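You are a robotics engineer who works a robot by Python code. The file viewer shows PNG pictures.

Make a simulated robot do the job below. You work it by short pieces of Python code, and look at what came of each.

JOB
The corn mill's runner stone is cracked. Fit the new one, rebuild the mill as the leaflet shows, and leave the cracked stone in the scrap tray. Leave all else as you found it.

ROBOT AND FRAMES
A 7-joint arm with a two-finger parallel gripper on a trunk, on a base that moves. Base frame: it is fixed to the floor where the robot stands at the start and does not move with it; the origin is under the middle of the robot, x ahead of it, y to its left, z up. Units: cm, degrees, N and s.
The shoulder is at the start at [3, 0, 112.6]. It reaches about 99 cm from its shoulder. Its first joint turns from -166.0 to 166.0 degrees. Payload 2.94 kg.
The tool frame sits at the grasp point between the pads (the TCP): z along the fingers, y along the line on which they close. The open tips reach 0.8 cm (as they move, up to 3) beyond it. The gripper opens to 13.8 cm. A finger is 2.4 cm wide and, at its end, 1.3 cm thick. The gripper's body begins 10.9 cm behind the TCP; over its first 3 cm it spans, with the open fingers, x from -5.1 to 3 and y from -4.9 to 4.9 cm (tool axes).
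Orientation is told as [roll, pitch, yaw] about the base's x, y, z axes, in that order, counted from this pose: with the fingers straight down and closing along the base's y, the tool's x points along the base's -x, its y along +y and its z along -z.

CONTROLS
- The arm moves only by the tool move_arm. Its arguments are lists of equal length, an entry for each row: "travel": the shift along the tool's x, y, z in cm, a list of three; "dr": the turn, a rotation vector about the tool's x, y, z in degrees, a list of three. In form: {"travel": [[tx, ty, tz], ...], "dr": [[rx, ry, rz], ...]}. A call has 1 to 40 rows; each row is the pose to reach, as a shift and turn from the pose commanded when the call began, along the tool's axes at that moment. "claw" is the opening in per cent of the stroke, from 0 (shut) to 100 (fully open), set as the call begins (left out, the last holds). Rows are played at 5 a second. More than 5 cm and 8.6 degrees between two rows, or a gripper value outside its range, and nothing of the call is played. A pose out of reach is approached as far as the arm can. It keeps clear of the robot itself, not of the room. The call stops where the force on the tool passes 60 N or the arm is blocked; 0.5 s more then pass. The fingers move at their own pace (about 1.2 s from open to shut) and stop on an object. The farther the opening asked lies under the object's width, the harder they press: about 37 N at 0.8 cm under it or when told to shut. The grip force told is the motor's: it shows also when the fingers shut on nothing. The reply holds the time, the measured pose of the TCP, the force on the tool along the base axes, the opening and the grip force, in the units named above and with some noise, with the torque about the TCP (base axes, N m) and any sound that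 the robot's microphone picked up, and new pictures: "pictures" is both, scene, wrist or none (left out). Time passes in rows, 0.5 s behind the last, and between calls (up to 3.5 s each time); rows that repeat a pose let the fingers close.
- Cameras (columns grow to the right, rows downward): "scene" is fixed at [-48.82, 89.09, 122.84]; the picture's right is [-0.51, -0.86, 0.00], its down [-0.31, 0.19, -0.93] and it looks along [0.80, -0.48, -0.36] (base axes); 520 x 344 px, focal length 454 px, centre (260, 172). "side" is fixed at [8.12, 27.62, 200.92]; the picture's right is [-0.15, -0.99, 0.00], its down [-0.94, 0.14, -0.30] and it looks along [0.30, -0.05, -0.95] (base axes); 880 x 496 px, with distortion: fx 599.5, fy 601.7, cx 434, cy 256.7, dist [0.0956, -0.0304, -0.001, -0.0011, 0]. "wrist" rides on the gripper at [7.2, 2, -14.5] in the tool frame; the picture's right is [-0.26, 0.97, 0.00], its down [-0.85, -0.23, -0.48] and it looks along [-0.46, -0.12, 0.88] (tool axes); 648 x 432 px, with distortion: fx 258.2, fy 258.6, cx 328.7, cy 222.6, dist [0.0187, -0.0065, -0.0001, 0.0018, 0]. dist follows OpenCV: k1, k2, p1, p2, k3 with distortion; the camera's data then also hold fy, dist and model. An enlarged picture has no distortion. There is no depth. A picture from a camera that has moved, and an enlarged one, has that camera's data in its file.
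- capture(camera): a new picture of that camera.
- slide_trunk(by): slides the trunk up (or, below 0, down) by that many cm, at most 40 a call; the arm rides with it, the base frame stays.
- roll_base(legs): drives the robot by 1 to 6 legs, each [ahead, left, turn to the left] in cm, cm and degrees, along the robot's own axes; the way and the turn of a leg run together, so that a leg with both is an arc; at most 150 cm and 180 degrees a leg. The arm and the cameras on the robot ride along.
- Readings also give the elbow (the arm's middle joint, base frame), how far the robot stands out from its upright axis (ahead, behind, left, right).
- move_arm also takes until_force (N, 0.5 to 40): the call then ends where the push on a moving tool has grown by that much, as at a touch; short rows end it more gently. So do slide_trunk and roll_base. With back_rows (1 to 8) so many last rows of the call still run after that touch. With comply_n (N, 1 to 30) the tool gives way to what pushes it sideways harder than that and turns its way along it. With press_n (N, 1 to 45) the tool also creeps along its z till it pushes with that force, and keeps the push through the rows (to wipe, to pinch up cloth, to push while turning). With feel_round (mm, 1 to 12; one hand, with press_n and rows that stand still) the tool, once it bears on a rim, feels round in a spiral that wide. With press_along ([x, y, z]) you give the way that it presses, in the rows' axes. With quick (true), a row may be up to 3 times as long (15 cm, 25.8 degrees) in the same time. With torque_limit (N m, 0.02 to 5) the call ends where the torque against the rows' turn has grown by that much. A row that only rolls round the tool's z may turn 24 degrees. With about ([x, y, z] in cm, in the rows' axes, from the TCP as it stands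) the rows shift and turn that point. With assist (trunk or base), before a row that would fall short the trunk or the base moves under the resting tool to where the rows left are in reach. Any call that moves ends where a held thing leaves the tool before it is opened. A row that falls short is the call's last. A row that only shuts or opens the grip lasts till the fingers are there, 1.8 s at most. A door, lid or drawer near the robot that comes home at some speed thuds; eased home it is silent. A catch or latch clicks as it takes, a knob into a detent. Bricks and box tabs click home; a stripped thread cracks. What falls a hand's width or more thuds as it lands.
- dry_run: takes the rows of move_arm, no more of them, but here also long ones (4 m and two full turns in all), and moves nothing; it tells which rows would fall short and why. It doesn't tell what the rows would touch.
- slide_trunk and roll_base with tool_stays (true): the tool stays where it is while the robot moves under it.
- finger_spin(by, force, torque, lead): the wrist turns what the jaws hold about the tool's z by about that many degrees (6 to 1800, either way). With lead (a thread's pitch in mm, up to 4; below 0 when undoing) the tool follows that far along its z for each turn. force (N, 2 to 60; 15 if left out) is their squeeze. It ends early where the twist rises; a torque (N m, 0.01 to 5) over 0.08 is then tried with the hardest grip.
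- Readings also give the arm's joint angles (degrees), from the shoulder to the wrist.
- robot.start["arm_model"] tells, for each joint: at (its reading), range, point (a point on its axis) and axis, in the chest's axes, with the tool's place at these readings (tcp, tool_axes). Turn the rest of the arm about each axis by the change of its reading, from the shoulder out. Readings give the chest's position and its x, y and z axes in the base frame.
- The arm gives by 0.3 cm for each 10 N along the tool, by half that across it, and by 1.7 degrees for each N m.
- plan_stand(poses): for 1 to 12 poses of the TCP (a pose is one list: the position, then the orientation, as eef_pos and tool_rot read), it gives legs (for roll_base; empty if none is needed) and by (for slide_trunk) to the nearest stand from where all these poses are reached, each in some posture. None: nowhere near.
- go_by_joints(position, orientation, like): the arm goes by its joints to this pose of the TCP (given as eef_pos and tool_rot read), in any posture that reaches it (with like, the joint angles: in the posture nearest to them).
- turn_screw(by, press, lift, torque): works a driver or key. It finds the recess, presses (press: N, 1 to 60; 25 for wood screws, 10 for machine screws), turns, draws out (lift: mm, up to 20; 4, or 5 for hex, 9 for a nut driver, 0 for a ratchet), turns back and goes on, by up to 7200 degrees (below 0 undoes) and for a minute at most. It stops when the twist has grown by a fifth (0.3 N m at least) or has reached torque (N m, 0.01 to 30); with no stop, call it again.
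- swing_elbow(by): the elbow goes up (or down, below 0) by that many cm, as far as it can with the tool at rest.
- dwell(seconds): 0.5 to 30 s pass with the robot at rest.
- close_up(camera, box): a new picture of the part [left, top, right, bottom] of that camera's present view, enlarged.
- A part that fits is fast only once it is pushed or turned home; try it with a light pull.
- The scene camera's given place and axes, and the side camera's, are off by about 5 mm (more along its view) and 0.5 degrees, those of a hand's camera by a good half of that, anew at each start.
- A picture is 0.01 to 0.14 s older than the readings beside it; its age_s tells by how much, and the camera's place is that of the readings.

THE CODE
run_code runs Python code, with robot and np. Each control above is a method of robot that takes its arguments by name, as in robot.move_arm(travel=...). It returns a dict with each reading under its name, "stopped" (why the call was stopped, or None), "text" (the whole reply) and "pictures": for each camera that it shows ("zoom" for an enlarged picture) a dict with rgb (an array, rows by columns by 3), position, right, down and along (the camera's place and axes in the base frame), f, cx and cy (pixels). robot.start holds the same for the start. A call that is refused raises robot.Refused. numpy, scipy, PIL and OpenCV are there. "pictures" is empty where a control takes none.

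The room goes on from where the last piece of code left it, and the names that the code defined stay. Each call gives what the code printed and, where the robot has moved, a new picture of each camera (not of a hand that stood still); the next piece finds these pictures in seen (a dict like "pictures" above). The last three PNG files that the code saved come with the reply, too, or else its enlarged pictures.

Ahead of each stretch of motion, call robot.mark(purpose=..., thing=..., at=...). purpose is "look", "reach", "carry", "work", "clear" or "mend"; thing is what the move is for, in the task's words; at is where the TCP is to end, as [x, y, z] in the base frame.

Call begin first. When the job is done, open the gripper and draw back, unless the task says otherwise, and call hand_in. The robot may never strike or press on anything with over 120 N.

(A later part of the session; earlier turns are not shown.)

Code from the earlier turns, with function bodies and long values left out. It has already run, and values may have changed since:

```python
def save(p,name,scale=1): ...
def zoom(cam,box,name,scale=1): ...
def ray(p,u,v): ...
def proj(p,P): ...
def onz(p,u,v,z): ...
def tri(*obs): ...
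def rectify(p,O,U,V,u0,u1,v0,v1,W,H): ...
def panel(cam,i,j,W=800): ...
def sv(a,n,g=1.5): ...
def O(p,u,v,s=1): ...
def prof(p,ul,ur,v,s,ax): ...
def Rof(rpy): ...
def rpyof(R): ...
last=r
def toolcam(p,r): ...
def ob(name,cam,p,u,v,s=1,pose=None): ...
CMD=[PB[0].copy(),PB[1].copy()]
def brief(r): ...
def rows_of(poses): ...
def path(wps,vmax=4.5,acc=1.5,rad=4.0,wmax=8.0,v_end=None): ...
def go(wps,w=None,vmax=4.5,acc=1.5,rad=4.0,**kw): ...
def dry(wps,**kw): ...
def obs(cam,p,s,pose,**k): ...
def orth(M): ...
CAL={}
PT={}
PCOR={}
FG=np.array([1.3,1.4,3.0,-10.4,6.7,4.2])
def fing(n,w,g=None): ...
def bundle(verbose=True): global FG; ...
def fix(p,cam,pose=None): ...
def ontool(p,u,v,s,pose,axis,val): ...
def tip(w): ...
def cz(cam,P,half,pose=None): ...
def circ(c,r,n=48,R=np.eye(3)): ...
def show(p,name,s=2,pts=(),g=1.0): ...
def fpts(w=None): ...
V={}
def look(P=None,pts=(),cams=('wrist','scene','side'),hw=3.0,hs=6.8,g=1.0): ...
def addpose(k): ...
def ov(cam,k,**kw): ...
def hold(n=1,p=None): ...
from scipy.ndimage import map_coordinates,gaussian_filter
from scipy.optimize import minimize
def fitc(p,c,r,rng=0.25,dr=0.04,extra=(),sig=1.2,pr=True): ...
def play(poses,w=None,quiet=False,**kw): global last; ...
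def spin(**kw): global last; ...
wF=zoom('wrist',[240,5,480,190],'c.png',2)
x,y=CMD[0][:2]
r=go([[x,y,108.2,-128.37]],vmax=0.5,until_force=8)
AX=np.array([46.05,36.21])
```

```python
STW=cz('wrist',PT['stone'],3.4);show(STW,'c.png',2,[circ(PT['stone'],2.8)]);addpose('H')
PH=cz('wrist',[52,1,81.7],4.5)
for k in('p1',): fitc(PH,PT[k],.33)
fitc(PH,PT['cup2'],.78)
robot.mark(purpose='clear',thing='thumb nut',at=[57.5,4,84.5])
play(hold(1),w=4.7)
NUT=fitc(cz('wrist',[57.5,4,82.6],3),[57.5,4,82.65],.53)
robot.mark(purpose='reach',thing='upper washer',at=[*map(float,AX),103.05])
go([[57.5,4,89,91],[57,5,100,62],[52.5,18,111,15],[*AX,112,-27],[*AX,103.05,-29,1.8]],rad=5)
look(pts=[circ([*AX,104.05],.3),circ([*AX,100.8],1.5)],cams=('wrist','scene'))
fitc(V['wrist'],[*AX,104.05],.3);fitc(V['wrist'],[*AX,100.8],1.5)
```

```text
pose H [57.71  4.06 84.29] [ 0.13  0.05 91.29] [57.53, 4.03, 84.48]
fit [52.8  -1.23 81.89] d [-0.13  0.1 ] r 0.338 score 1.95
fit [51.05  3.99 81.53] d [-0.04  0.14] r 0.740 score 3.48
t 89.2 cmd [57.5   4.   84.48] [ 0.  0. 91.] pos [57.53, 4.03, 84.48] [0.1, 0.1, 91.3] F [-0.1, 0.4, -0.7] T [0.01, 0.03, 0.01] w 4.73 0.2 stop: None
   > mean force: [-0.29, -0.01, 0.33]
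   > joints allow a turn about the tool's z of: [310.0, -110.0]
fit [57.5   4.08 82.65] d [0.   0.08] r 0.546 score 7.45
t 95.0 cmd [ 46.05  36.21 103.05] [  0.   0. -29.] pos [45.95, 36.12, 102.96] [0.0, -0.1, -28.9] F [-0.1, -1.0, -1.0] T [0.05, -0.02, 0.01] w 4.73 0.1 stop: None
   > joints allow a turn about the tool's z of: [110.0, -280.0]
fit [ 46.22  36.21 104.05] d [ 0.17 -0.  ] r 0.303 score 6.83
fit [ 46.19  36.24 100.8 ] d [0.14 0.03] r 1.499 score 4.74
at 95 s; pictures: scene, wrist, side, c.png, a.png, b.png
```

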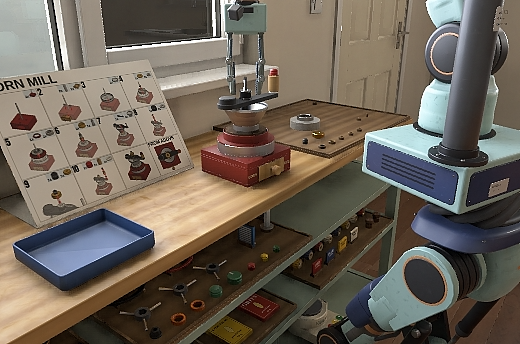

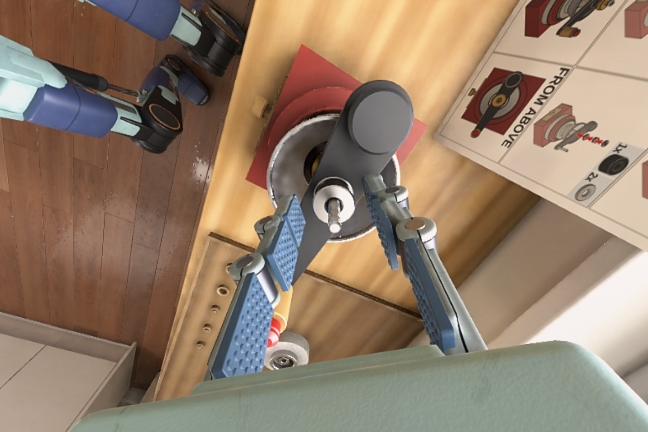

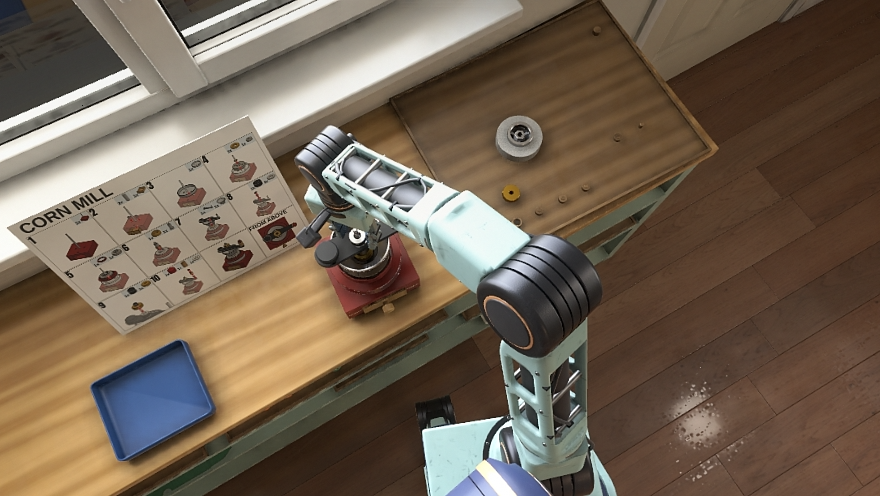

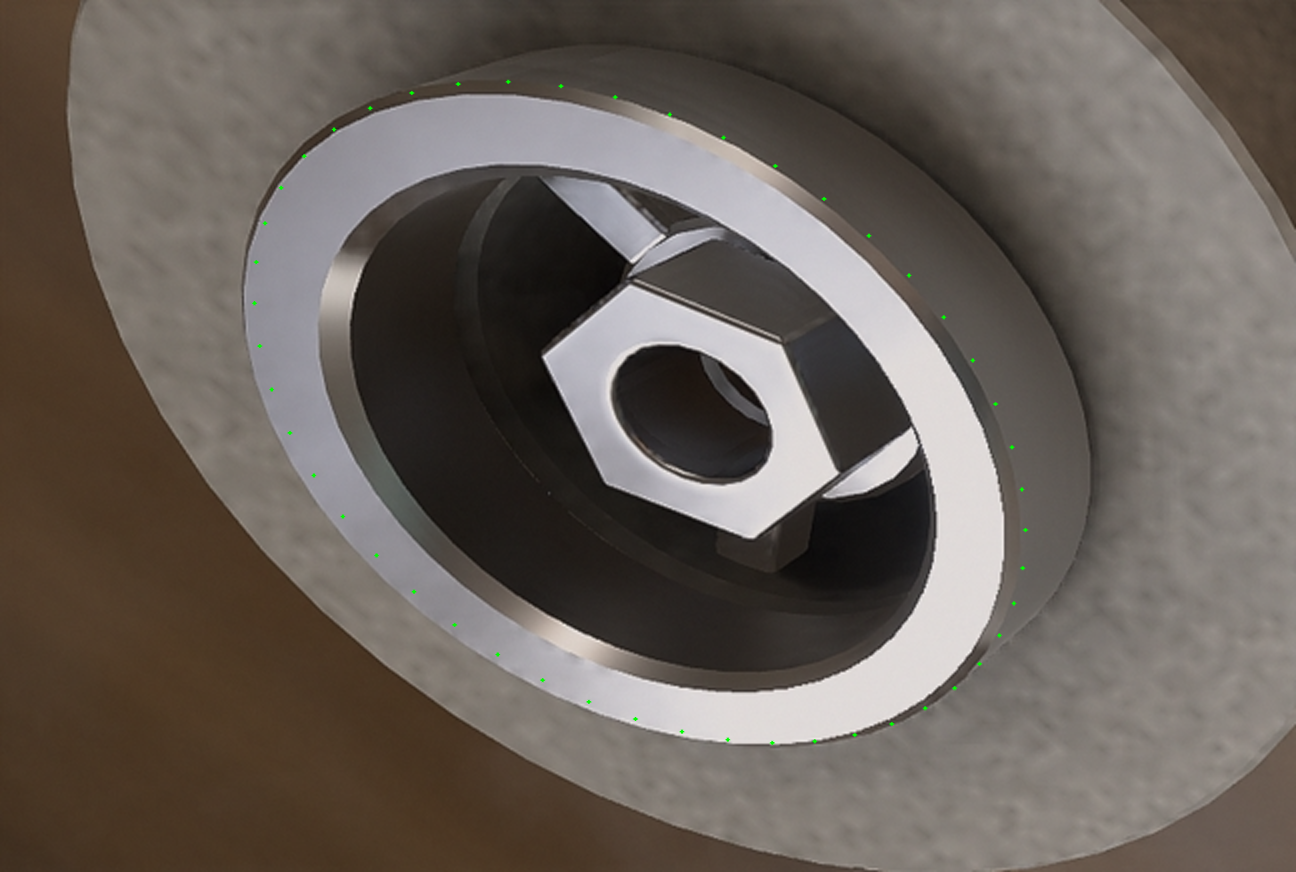

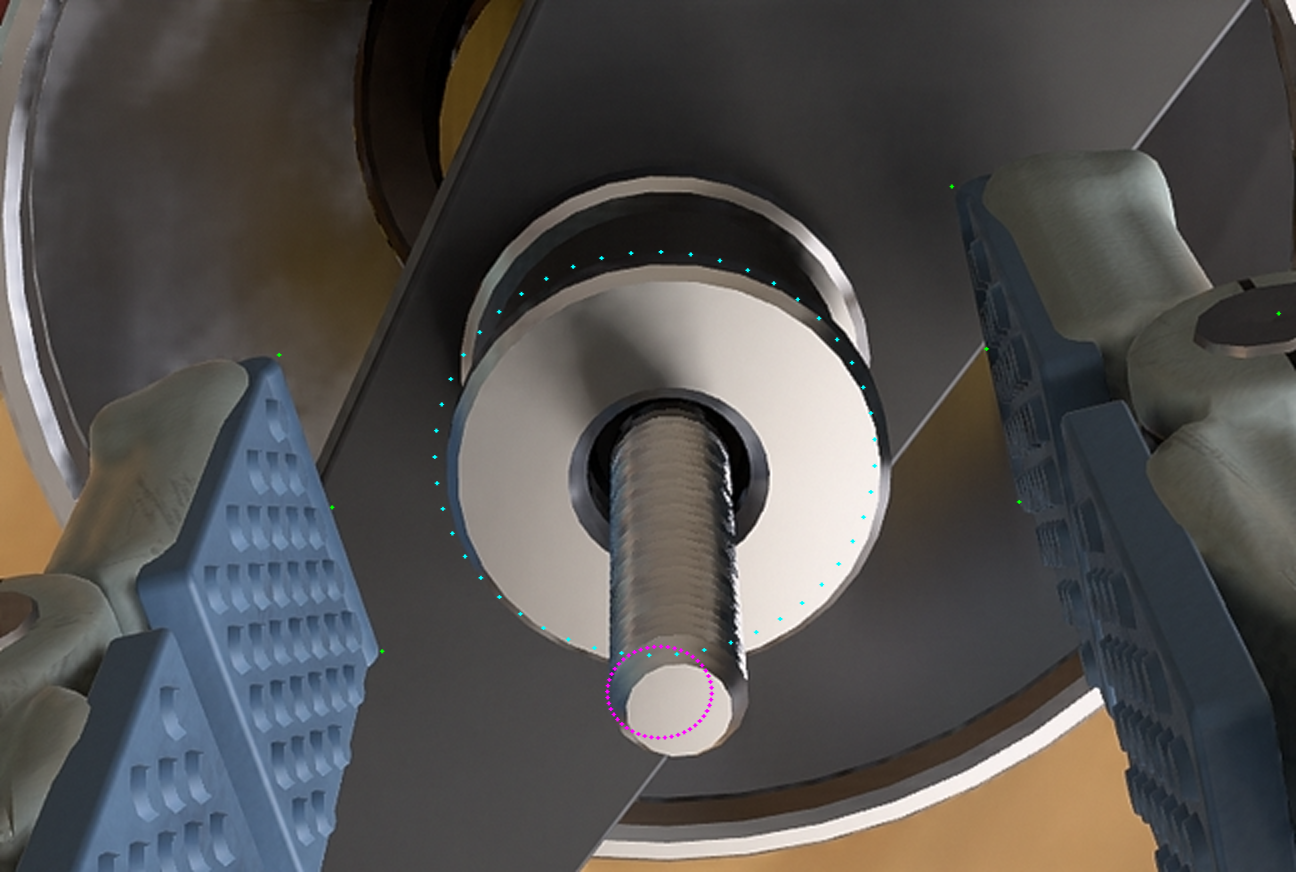

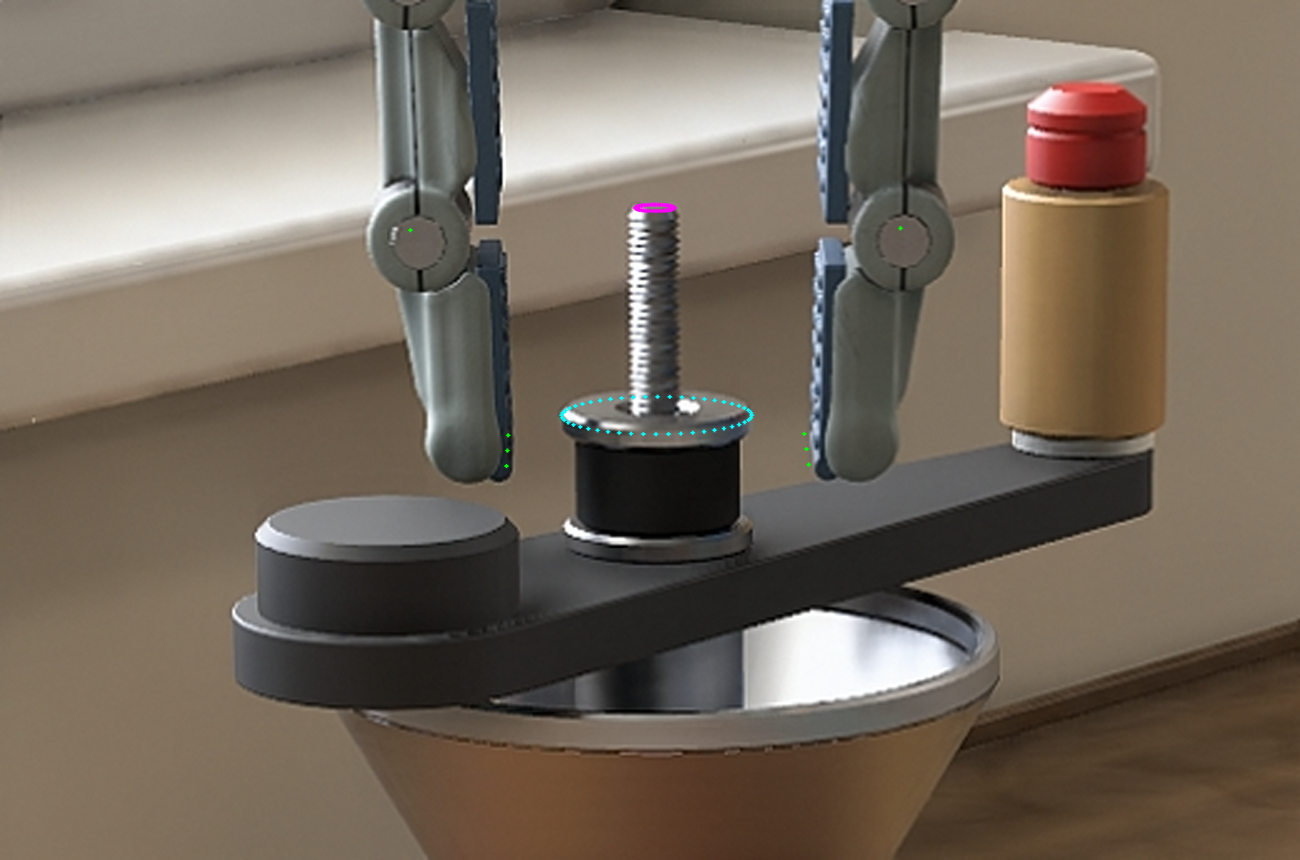

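```python
def fitc(p,c,r,rng=0.25,dr=0.04,extra=(),sig=1.2,pr=True,R=np.eye(3)):
    im=p['rgb'].astype(float)
    if 'gx' not in p:
        p['gx']=np.stack([gaussian_filter(im[...,k],sig,order=(0,1)) for k in range(3)]);p['gy']=np.stack([gaussian_filter(im[...,k],sig,order=(1,0)) for k in range(3)])
    gx,gy=p['gx'],p['gy'];c=np.array(c,float)
    def sc(x):
        s=0
        for dz,rr in[(0,r)]+list(extra):
            q=proj(p,circ(c+R@[x[0],x[1],dz],rr+x[2],120,R));t=np.roll(q,-1,0)-np.roll(q,1,0);t/=np.linalg.norm(t,axis=1)[:,None]
            co=[q[:,1],q[:,0]]
            X=np.array([map_coordinates(gx[k],co,order=1) for k in range(3)]);Y=np.array([map_coordinates(gy[k],co,order=1) for k in range(3)])
            gn=np.linalg.norm(X*t[:,1]-Y*t[:,0],axis=0);gt=np.linalg.norm(X*t[:,0]+Y*t[:,1],axis=0)
            s+=np.sqrt(np.maximum(gn-2*gt,0)).mean()
        return -s+max(0,abs(x[2])-dr)*100
    st=1.6*((c-p['position'])@p['along'])/p['f'];G=np.arange(-rng,rng+1e-6,min(max(st,rng/12),.04))
    cand=sorted([(sc((a,b,0)),a,b) for a in G for b in G])[:3]
    s=min((minimize(sc,[a,b,0],method='Nelder-Mead',options=dict(initial_simplex=np.array([a,b,0])+np.r_[np.zeros((1,3)),np.eye(3)*min(st,.03)],xatol=1e-3,fatol=1e-3)) for _,a,b in cand),key=lambda s:s.fun)
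    C=c+R@[s.x[0],s.x[1],0]
    if pr: print('fit',C,'d',s.x[:2],'r %.3f score %.2f'%(r+s.x[2],-s.fun))
    return C
def locz():
    """height and side offset of the hand from the finger joints in the scene camera"""
    S=cz('scene',CMD[0]+[0,0,1],6.8);R=CMD[1];w=last['gripper_width']
    sx=np.sign(R[:,0]@(S['position']-CMD[0]));Rp=R[:,[1,2,0]];D=[]
    for n in('J2p','J2m','J1p','J1m'):
        c=CMD[0]+R@(fing(n,w)*[sx,1,1]);D.append(fitc(S,c,.41,rng=.35,extra=[(-sx*.17,.79)],sig=.8,pr=False,R=Rp)-c)
    D=np.array(D);print('joints dy,dz',(D@R[:,1]).round(2),D[:,2].round(2));return D.mean(0)
def loc(P=None,r=None,extra=(),hw=3):
    d=locz();CMD[0]=CMD[0]+d
    if P is not None:
        C=fitc(cz('wrist',P,hw),P,r,extra=extra,rng=.3);e=np.array(P)-C;CMD[0]=CMD[0]+e;d=d+e
    print('hand at',CMD[0],'shift',d)
SP=np.array([*AX,104.05])
loc(SP,.3)
W1=fitc(cz('wrist',[*AX,100.8],3),[*AX,100.8],1.5,extra=[(.08,1.41),(.08,.665)])
play(hold(3,[*W1[:2],103.0]),w=2.55)
robot.mark(purpose='carry',thing='upper washer',at=[*map(float,PT['p3'][:2]),84.1])
r=go([[*W1[:2],107.2,-29]],vmax=0.5,until_force=6)
loc()
look(cams=('wrist','scene'))
C=fitc(V['wrist'],CMD[0]-[0,0,2.2],1.5,extra=[(.08,1.41),(.08,.665)]);print(CMD[1].T@(C-CMD[0]))
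```

```text
joints dy,dz [-0.14 -0.07 -0.04 -0.18] [-0.2  -0.23 -0.24 -0.25]
fit [ 46.07  36.2  104.05] d [ 0.02 -0.01] r 0.299 score 7.19
hand at [ 45.98  36.12 102.82] shift [-0.07 -0.09 -0.23]
fit [ 46.05  36.19 100.8 ] d [-0.   -0.02] r 1.505 score 14.80
t 95.7 cmd [ 46.05  36.19 103.  ] [  0.   0. -29.] pos [46.08, 36.25, 103.07] [0.0, -0.1, -28.9] F [-0.4, -0.3, -0.7] T [-0.02, -0.02, -0.02] w 2.95 13.5 stop: None
   > mean force: [0.14, -0.14, 0.07]
   > joints allow a turn about the tool's z of: [110.0, -280.0]
t 98.0 cmd [ 46.05  36.19 107.2 ] [  0.   0. -29.] pos [46.16, 36.23, 107.36] [0.1, 0.0, -29.0] F [0.6, 0.3, -0.3] T [0.02, -0.02, 0.02] w 2.95 13.6 stop: None
   > joints allow a turn about the tool's z of: [110.0, -280.0]
joints dy,dz [-0.02  0.13  0.08  0.04] [0.2  0.19 0.16 0.16]
hand at [ 46.08  36.24 107.38] shift [0.03 0.05 0.18]
fit [ 46.07  36.25 105.18] d [-0.01  0.01] r 1.504 score 16.81
[ 0.01 -0.    2.2 ]
at 98 s; pictures: scene, wrist, side, a.png, b.png
```

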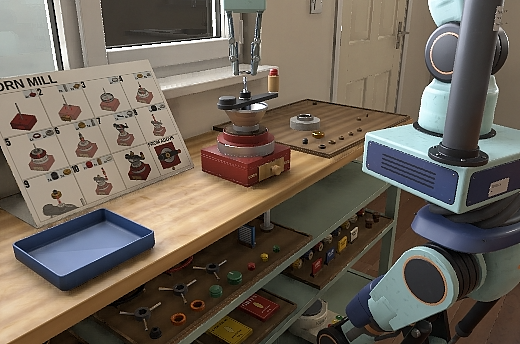

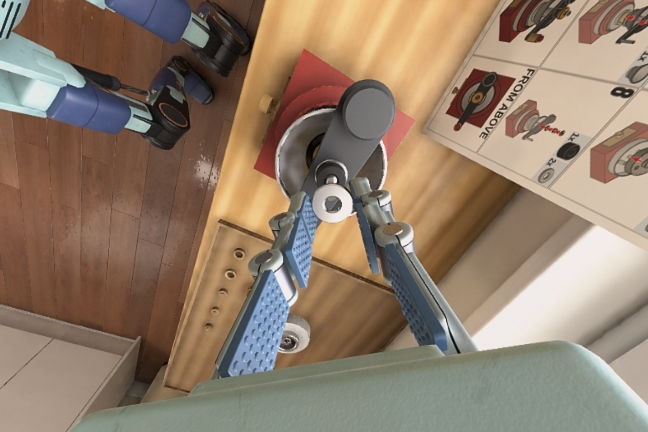

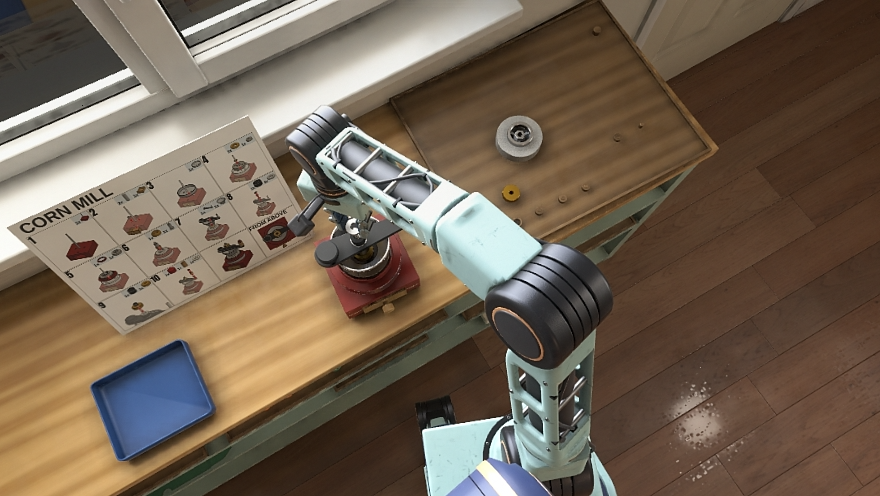

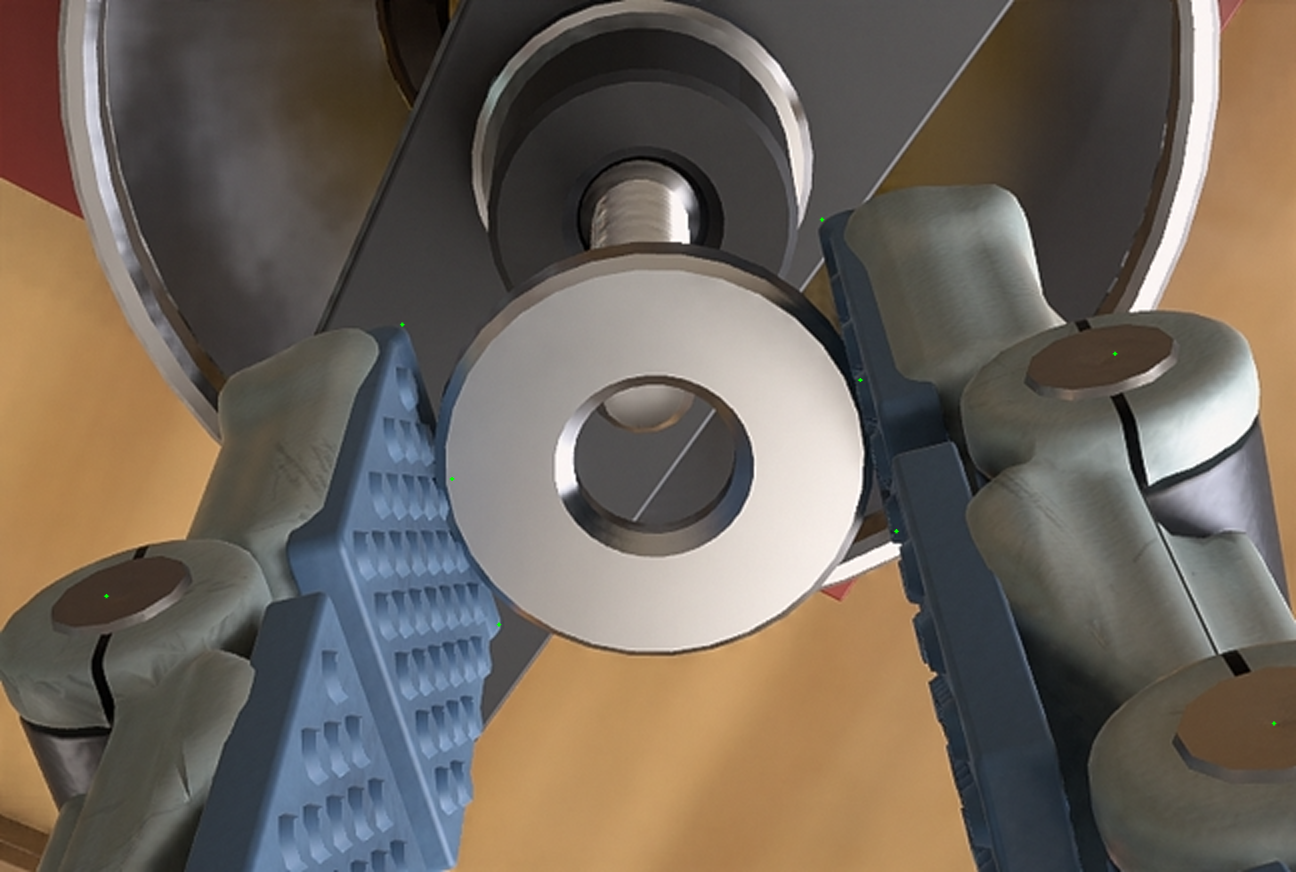

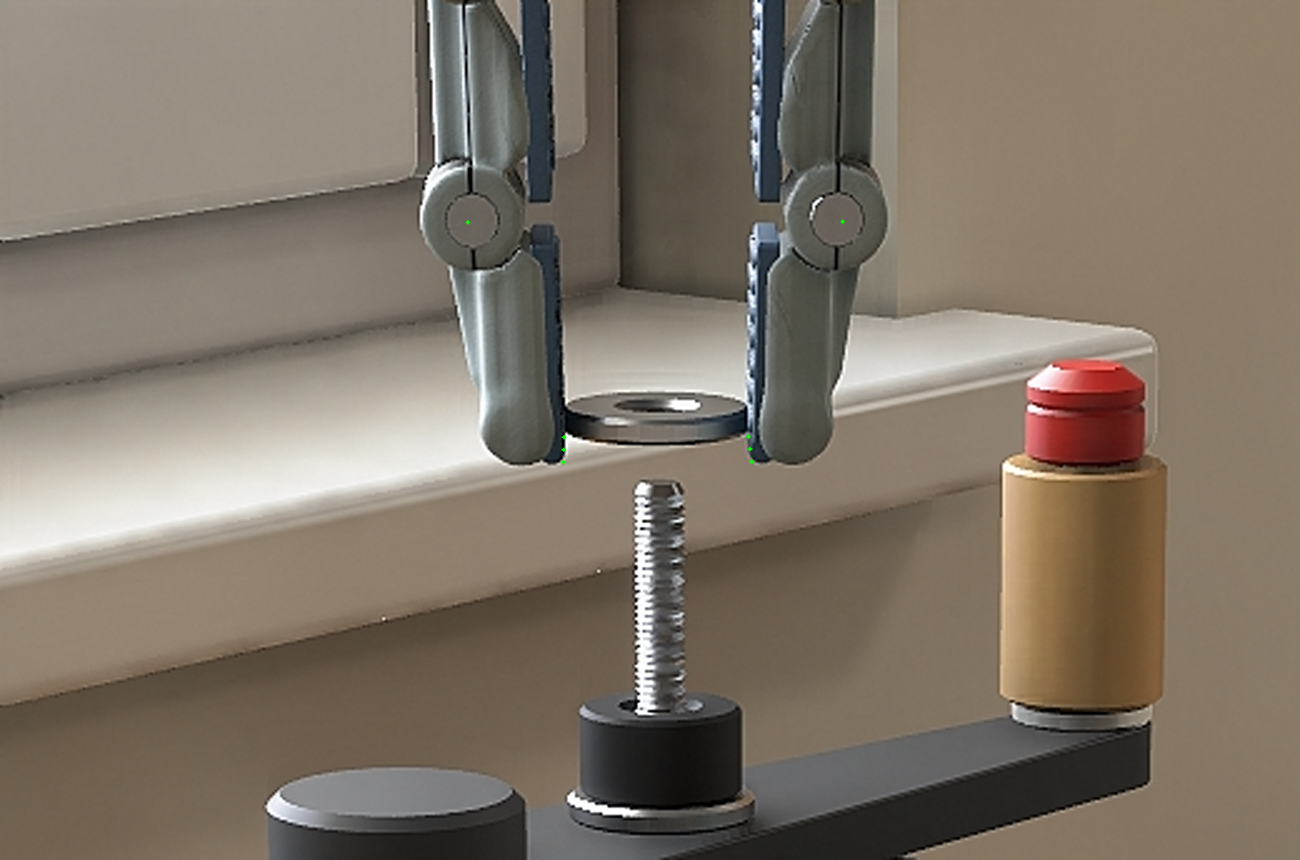

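```python
CMD[0]-=[.015,.025,.09]
def to_board(P,z,yaw=-29,top=112,**kw):
    x,y=CMD[0][:2];y0=rpyof(CMD[1])[2]
    return go([[x,y,top,y0],[51,19,top-1,(y0+yaw)/2],[P[0],P[1],z+10,yaw],[P[0],P[1],z,yaw,2.2]],rad=5,**kw)
def to_mill(z,yaw=-29,top=112,xy=None,**kw):
    x,y,z0=CMD[0];y0=rpyof(CMD[1])[2];xy=AX if xy is None else xy
    return go([[x,y,z0+10,y0],[51,19,top-1,(y0+yaw)/2],[*xy,top,yaw],[*xy,z,yaw,1.8]],rad=5,**kw)
PEG=dict(r=.335,extra=[(-.3,.86)])
to_board(PT['p3'],85.0)
loc(PT['p2'],**PEG)
look(cams=('wrist','scene'),pts=[circ(PT['p3'],.335),circ(PT['p2'],.335)],hw=5.5)
```

```text
t 102.8 cmd [ 56.77 -12.23  85.  ] [  0.   0. -29.] pos [56.84, -12.21, 84.92] [0.1, -0.1, -28.8] F [0.0, 0.1, -0.6] T [-0.01, -0.03, 0.02] w 2.95 13.3 stop: None
   > joints allow a turn about the tool's z of: [200.0, -210.0]
joints dy,dz [-0.05  0.11  0.06  0.01] [ 0.02 -0.02 -0.04 -0.05]
fit [54.85 -6.74 81.88] d [-0.01  0.05] r 0.328 score 5.98
hand at [ 56.79 -12.25  84.98] shift [ 0.02 -0.02 -0.02]
at 103 s; pictures: scene, wrist, side, a.png, b.png
```

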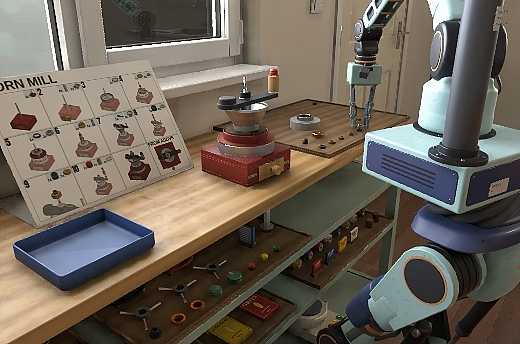

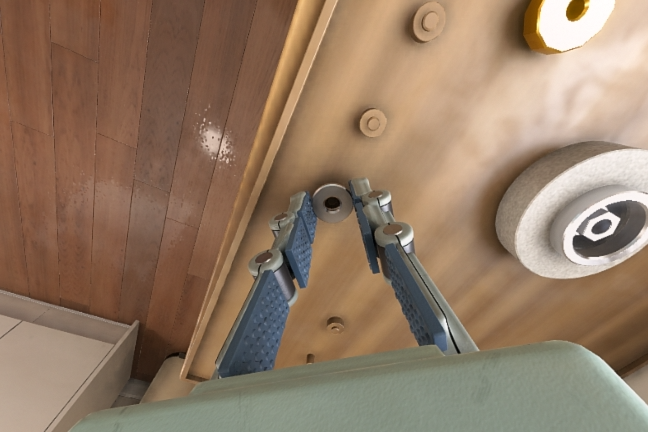

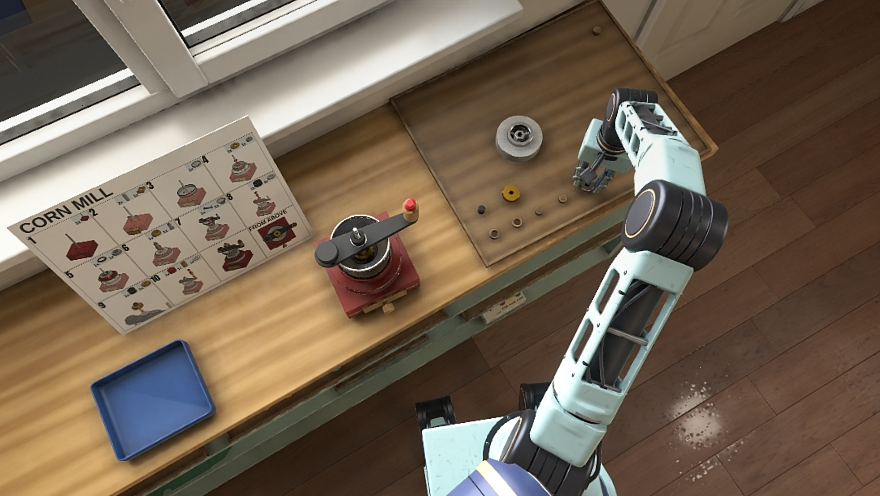

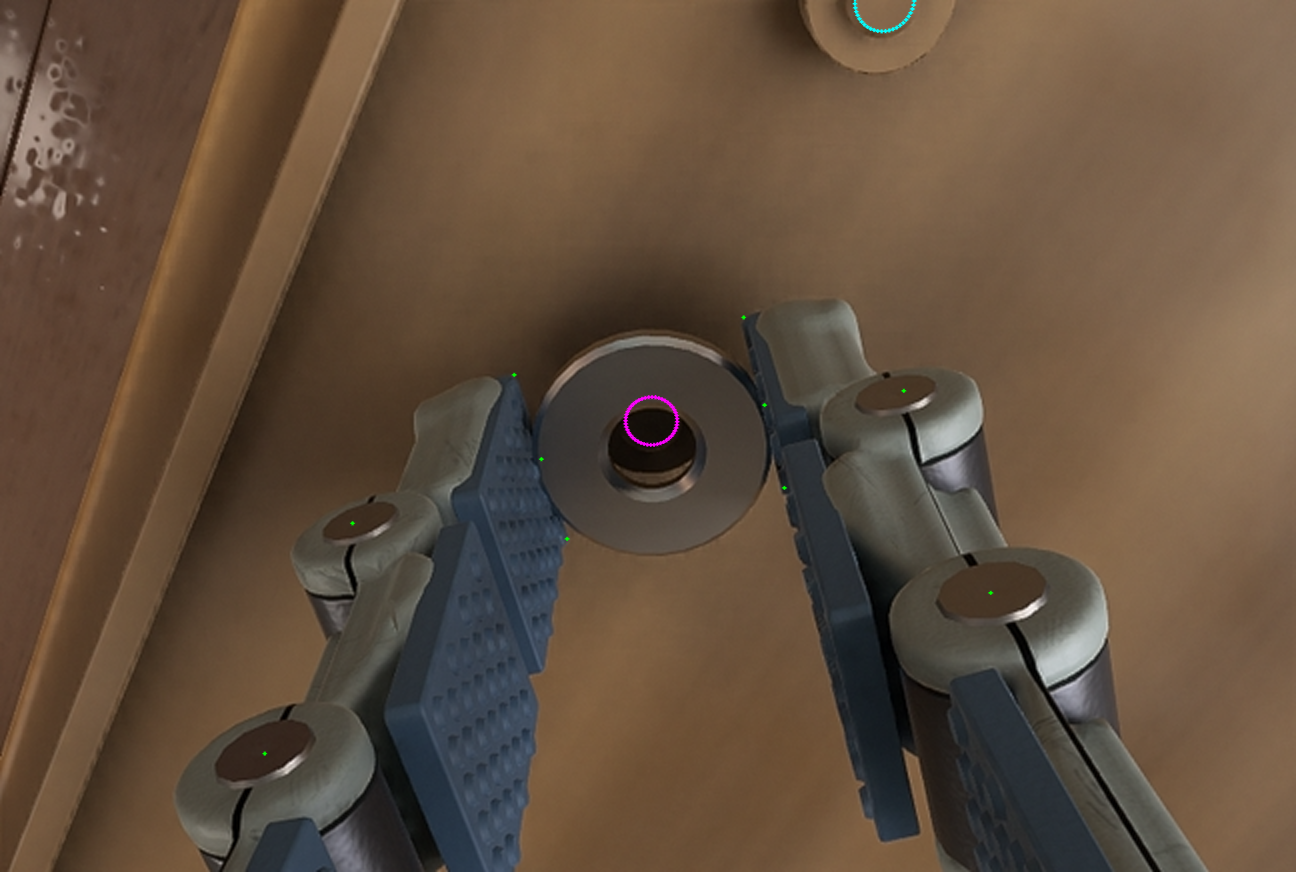

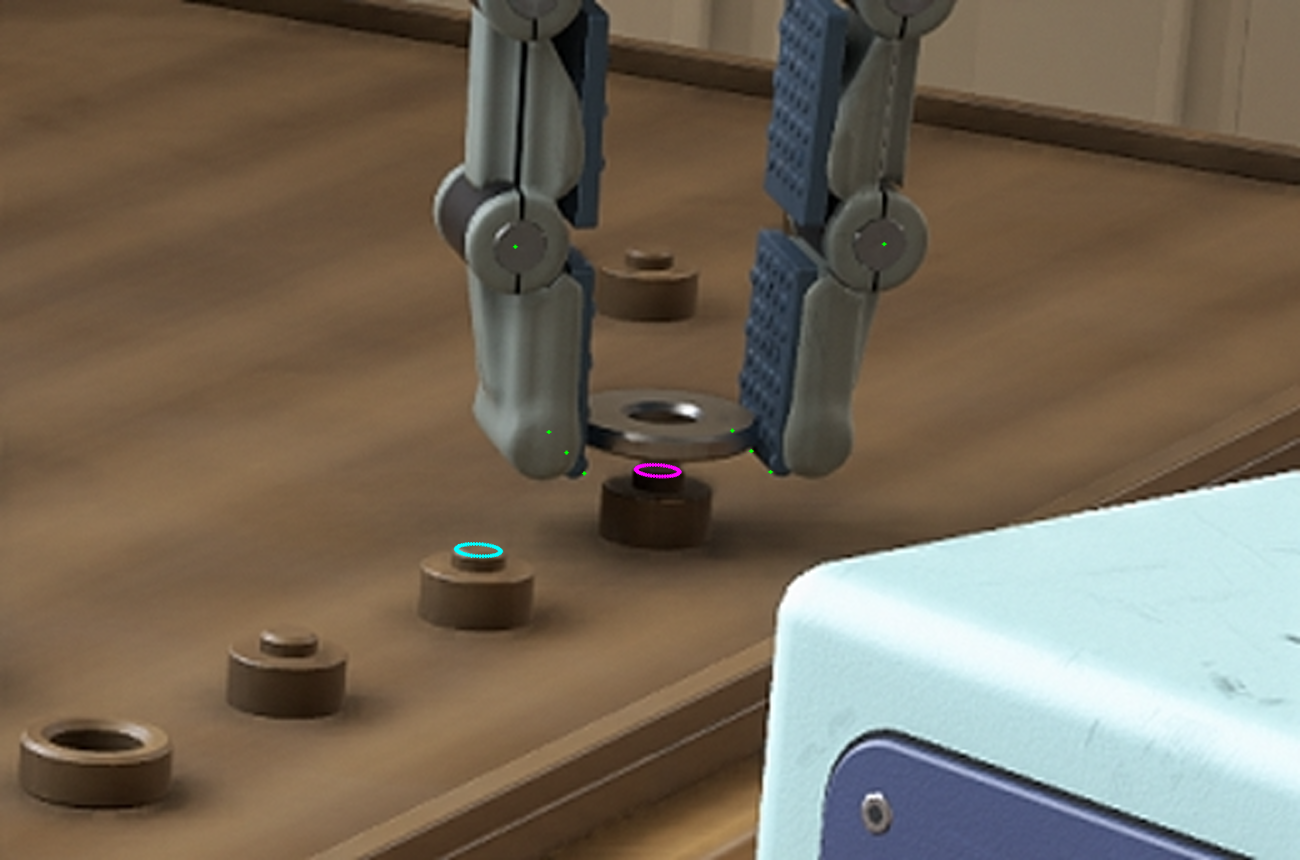

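```python
P=PT['p3']
go([[P[0],P[1],84.07,-29]],vmax=0.25,until_force=4)
robot.mark(purpose='clear',thing='upper washer',at=[*map(float,CMD[0])])
play(hold(1),w=4.2)
WASH=dict(r=1.5,extra=[(.08,1.41),(.08,.665)])
q=cz('wrist',[P[0],P[1],81.85],3);WA=fitc(q,[P[0],P[1],81.85],**WASH);show(q,'c.png',1.2)
robot.mark(purpose='reach',thing='black spacer',at=[*map(float,AX),102.25])
to_mill(102.3)
loc(SP,.3)
look(cams=('wrist','scene'),pts=[circ([*AX,100.45],1.3)])
SPR=fitc(V['wrist'],[*AX,100.45],1.3,extra=[(.1,1.2)])
```

```text
t 103.8 cmd [ 56.77 -12.23  84.07] [  0.   0. -29.] pos [56.83, -12.16, 84.21] [0.1, -0.1, -28.8] F [0.0, -0.9, 1.4] T [-0.01, 0.0, 0.02] w 2.95 13.0 stop: None
   > joints allow a turn about the tool's z of: [200.0, -210.0]
t 104.6 cmd [ 56.77 -12.23  84.07] [  0.   0. -29.] pos [56.82, -12.11, 84.19] [0.0, -0.1, -28.8] F [-0.9, -0.6, 0.0] T [0.0, 0.01, 0.03] w 4.16 0.0 stop: None
   > mean force: [0.18, 0.16, 0.46]
   > joints allow a turn about the tool's z of: [200.0, -210.0]
fit [ 56.81 -12.27  81.85] d [ 0.04 -0.04] r 1.513 score 10.77
t 109.9 cmd [ 46.05  36.21 102.3 ] [  0.   0. -29.] pos [46.17, 36.07, 102.33] [0.0, -0.1, -28.8] F [0.8, 0.2, -0.6] T [-0.01, 0.03, 0.0] w 4.16 0.0 stop: None
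   > joints allow a turn about the tool's z of: [110.0, -280.0]
joints dy,dz [-0.05  0.05  0.07 -0.08] [-0.    0.05 -0.04 -0.04]
fit [ 45.95  36.26 104.05] d [-0.1   0.05] r 0.299 score 6.78
hand at [ 46.15  36.16 102.29] shift [ 0.1  -0.05 -0.01]
fit [ 46.04  36.25 100.45] d [-0.01  0.04] r 1.303 score 5.03
at 110 s; pictures: scene, wrist, side, c.png, a.png, b.png
```

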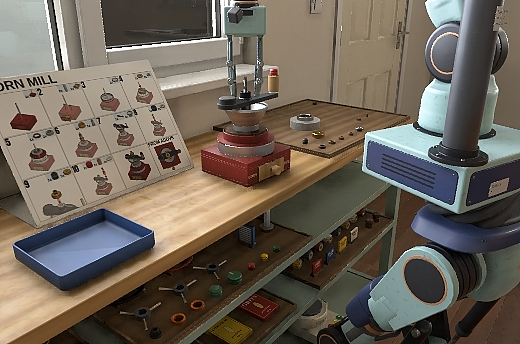

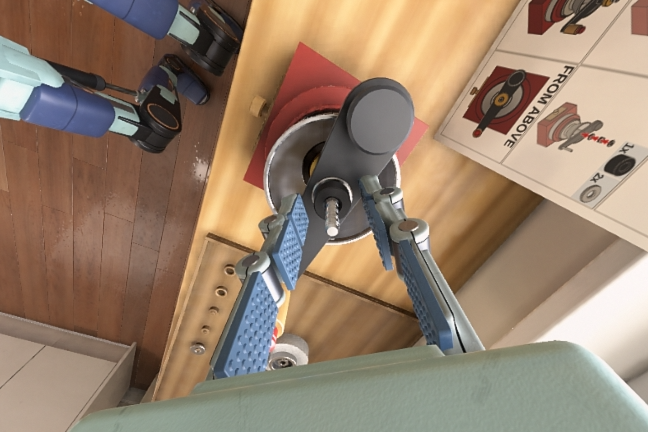

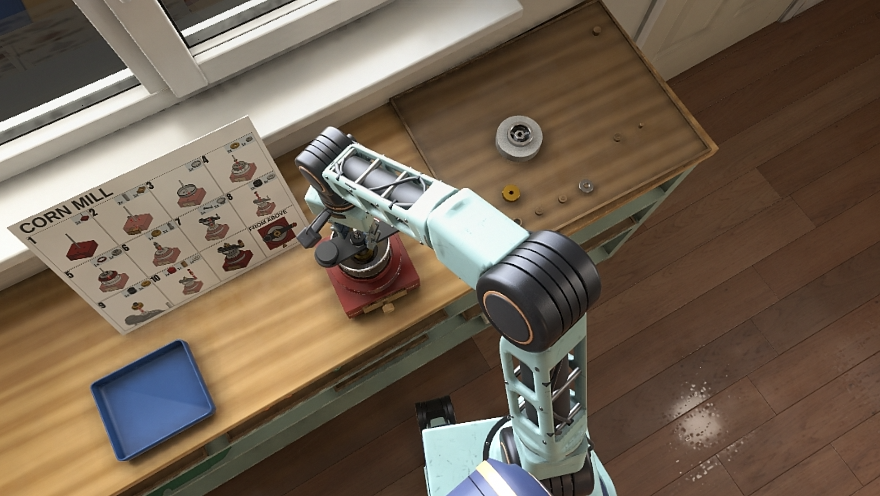

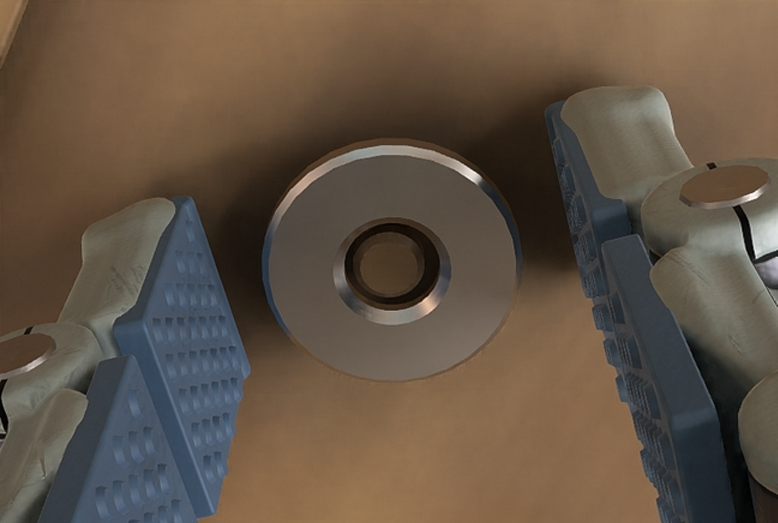

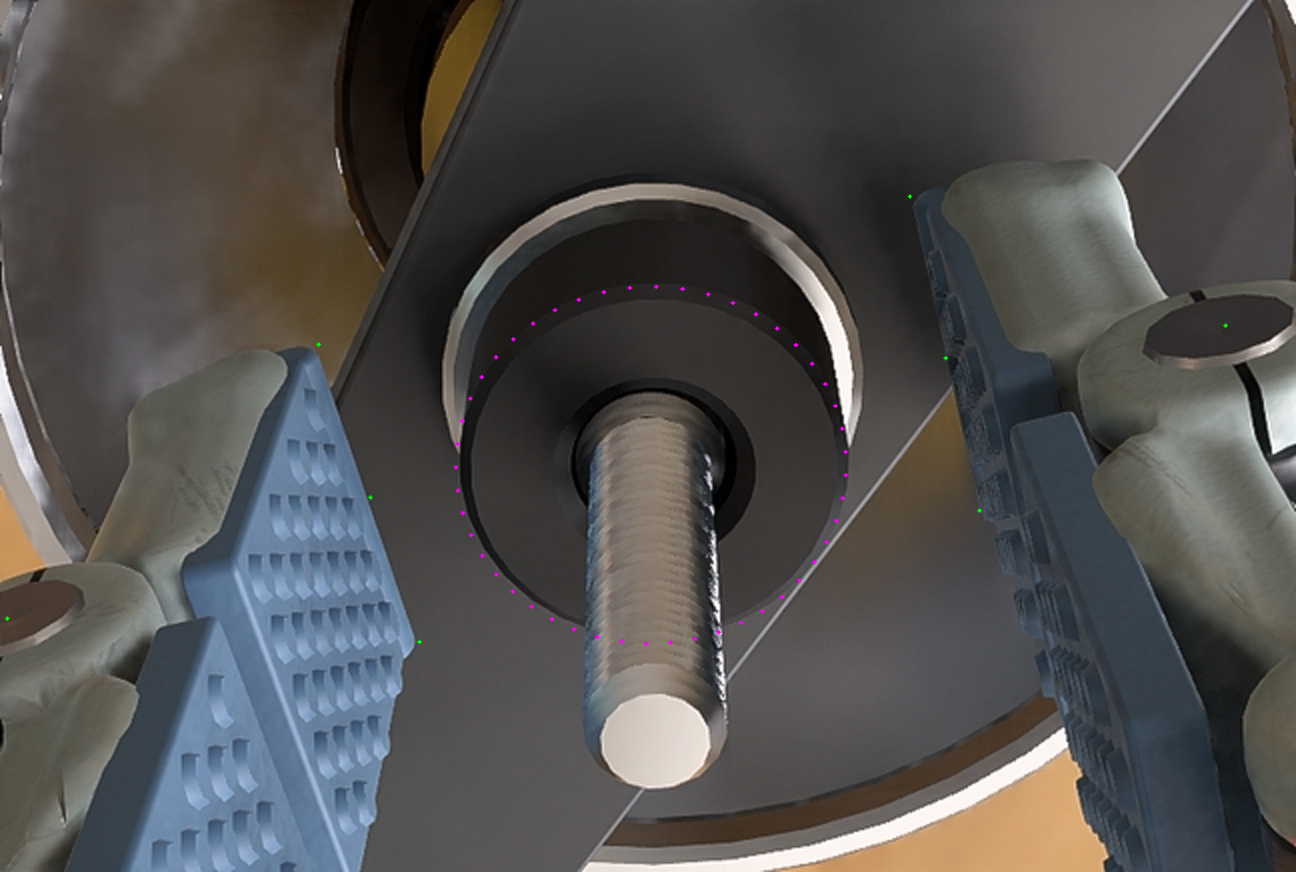

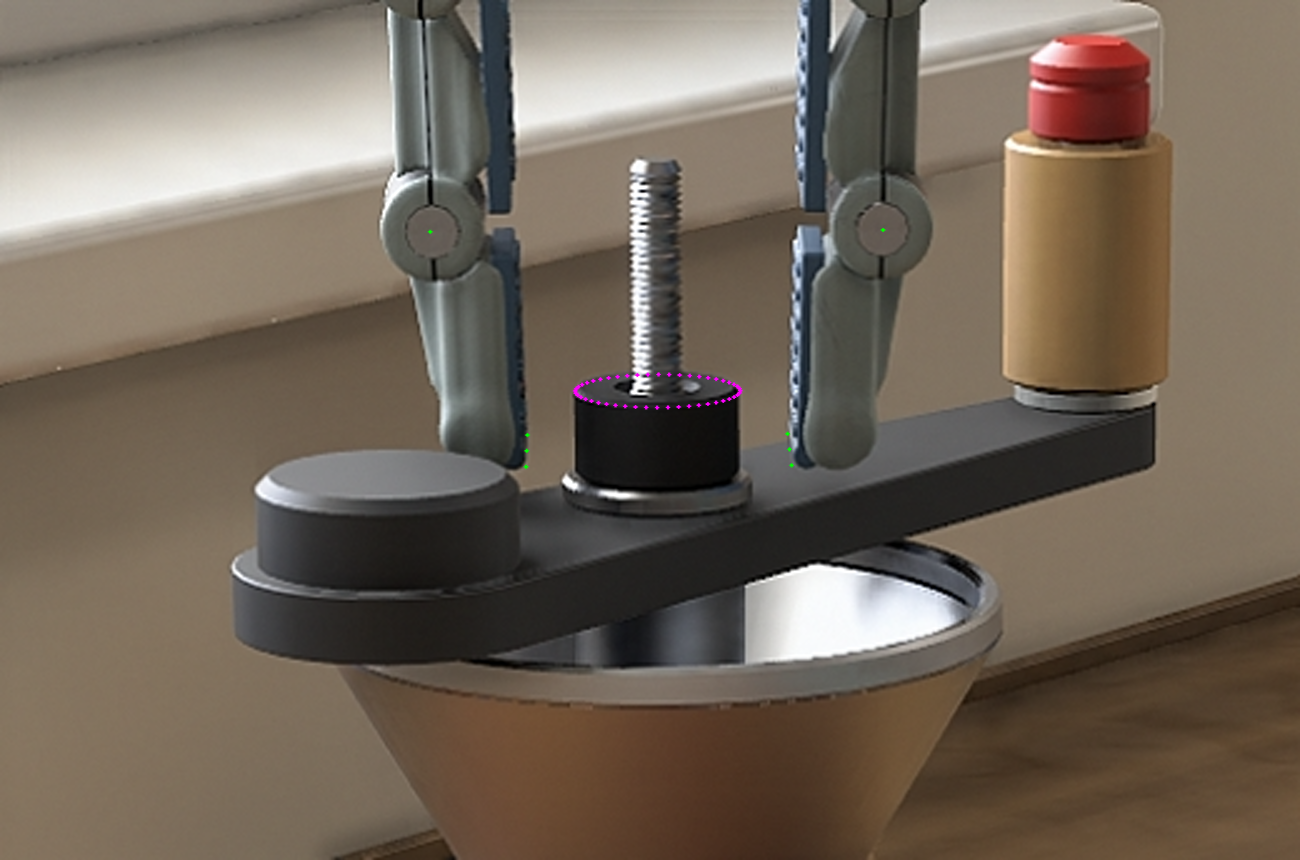

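```python
play(hold(3,[*SPR[:2],102.29]),w=2.15)
robot.mark(purpose='carry',thing='black spacer',at=[*map(float,PT['p2'][:2]),84.85])
r=go([[*SPR[:2],107.8,-29]],vmax=0.5,until_force=6)
if not r['stopped']:
    CMD[0]+=[-.04,.03,0]
    to_board(PT['p2'],85.75)
    loc(PT['p1'],**PEG)
look(cams=('wrist','scene'),pts=[circ(PT['p2'],.335),circ(PT['p1'],.335)],hw=4,g=1.4)
SPC=dict(r=1.3,extra=[(.1,1.2),(.1,.66)])
C=fitc(V['wrist'],CMD[0]-[0,0,1.84],**SPC);print(CMD[1].T@(C-CMD[0]))
```

```text
t 110.9 cmd [ 46.04  36.25 102.29] [  0.   0. -29.] pos [45.94, 36.24, 102.34] [0.0, -0.3, -28.9] F [0.3, -0.6, -0.1] T [0.03, -0.04, -0.01] w 2.55 14.6 stop: None
   > mean force: [0.52, -0.97, 0.23]
   > joints allow a turn about the tool's z of: [110.0, -280.0]
t 113.7 cmd [ 46.04  36.25 107.8 ] [  0.   0. -29.] pos [45.92, 36.25, 107.8] [0.0, -0.2, -28.9] F [-0.3, 0.0, -0.1] T [0.04, 0.0, 0.05] w 2.55 14.5 stop: None
   > joints allow a turn about the tool's z of: [110.0, -280.0]
t 118.3 cmd [54.86 -6.79 85.75] [  0.   0. -29.] pos [54.85, -6.89, 85.74] [0.0, -0.1, -29.0] F [-0.4, -0.8, -0.9] T [0.01, 0.01, 0.04] w 2.55 14.4 stop: None
   > joints allow a turn about the tool's z of: [210.0, -220.0]
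joints dy,dz [-0.06  0.06  0.05 -0.03] [ 0.01 -0.01 -0.06 -0.05]
fit [52.96 -1.32 81.89] d [0.02 0.01] r 0.338 score 5.31
hand at [54.84 -6.8  85.72] shift [-0.02 -0.01 -0.03]
fit [54.75 -6.74 83.88] d [-0.09  0.06] r 1.305 score 5.94
[0.1  0.01 1.84]
at 118 s; pictures: scene, wrist, side, a.png, b.png
```

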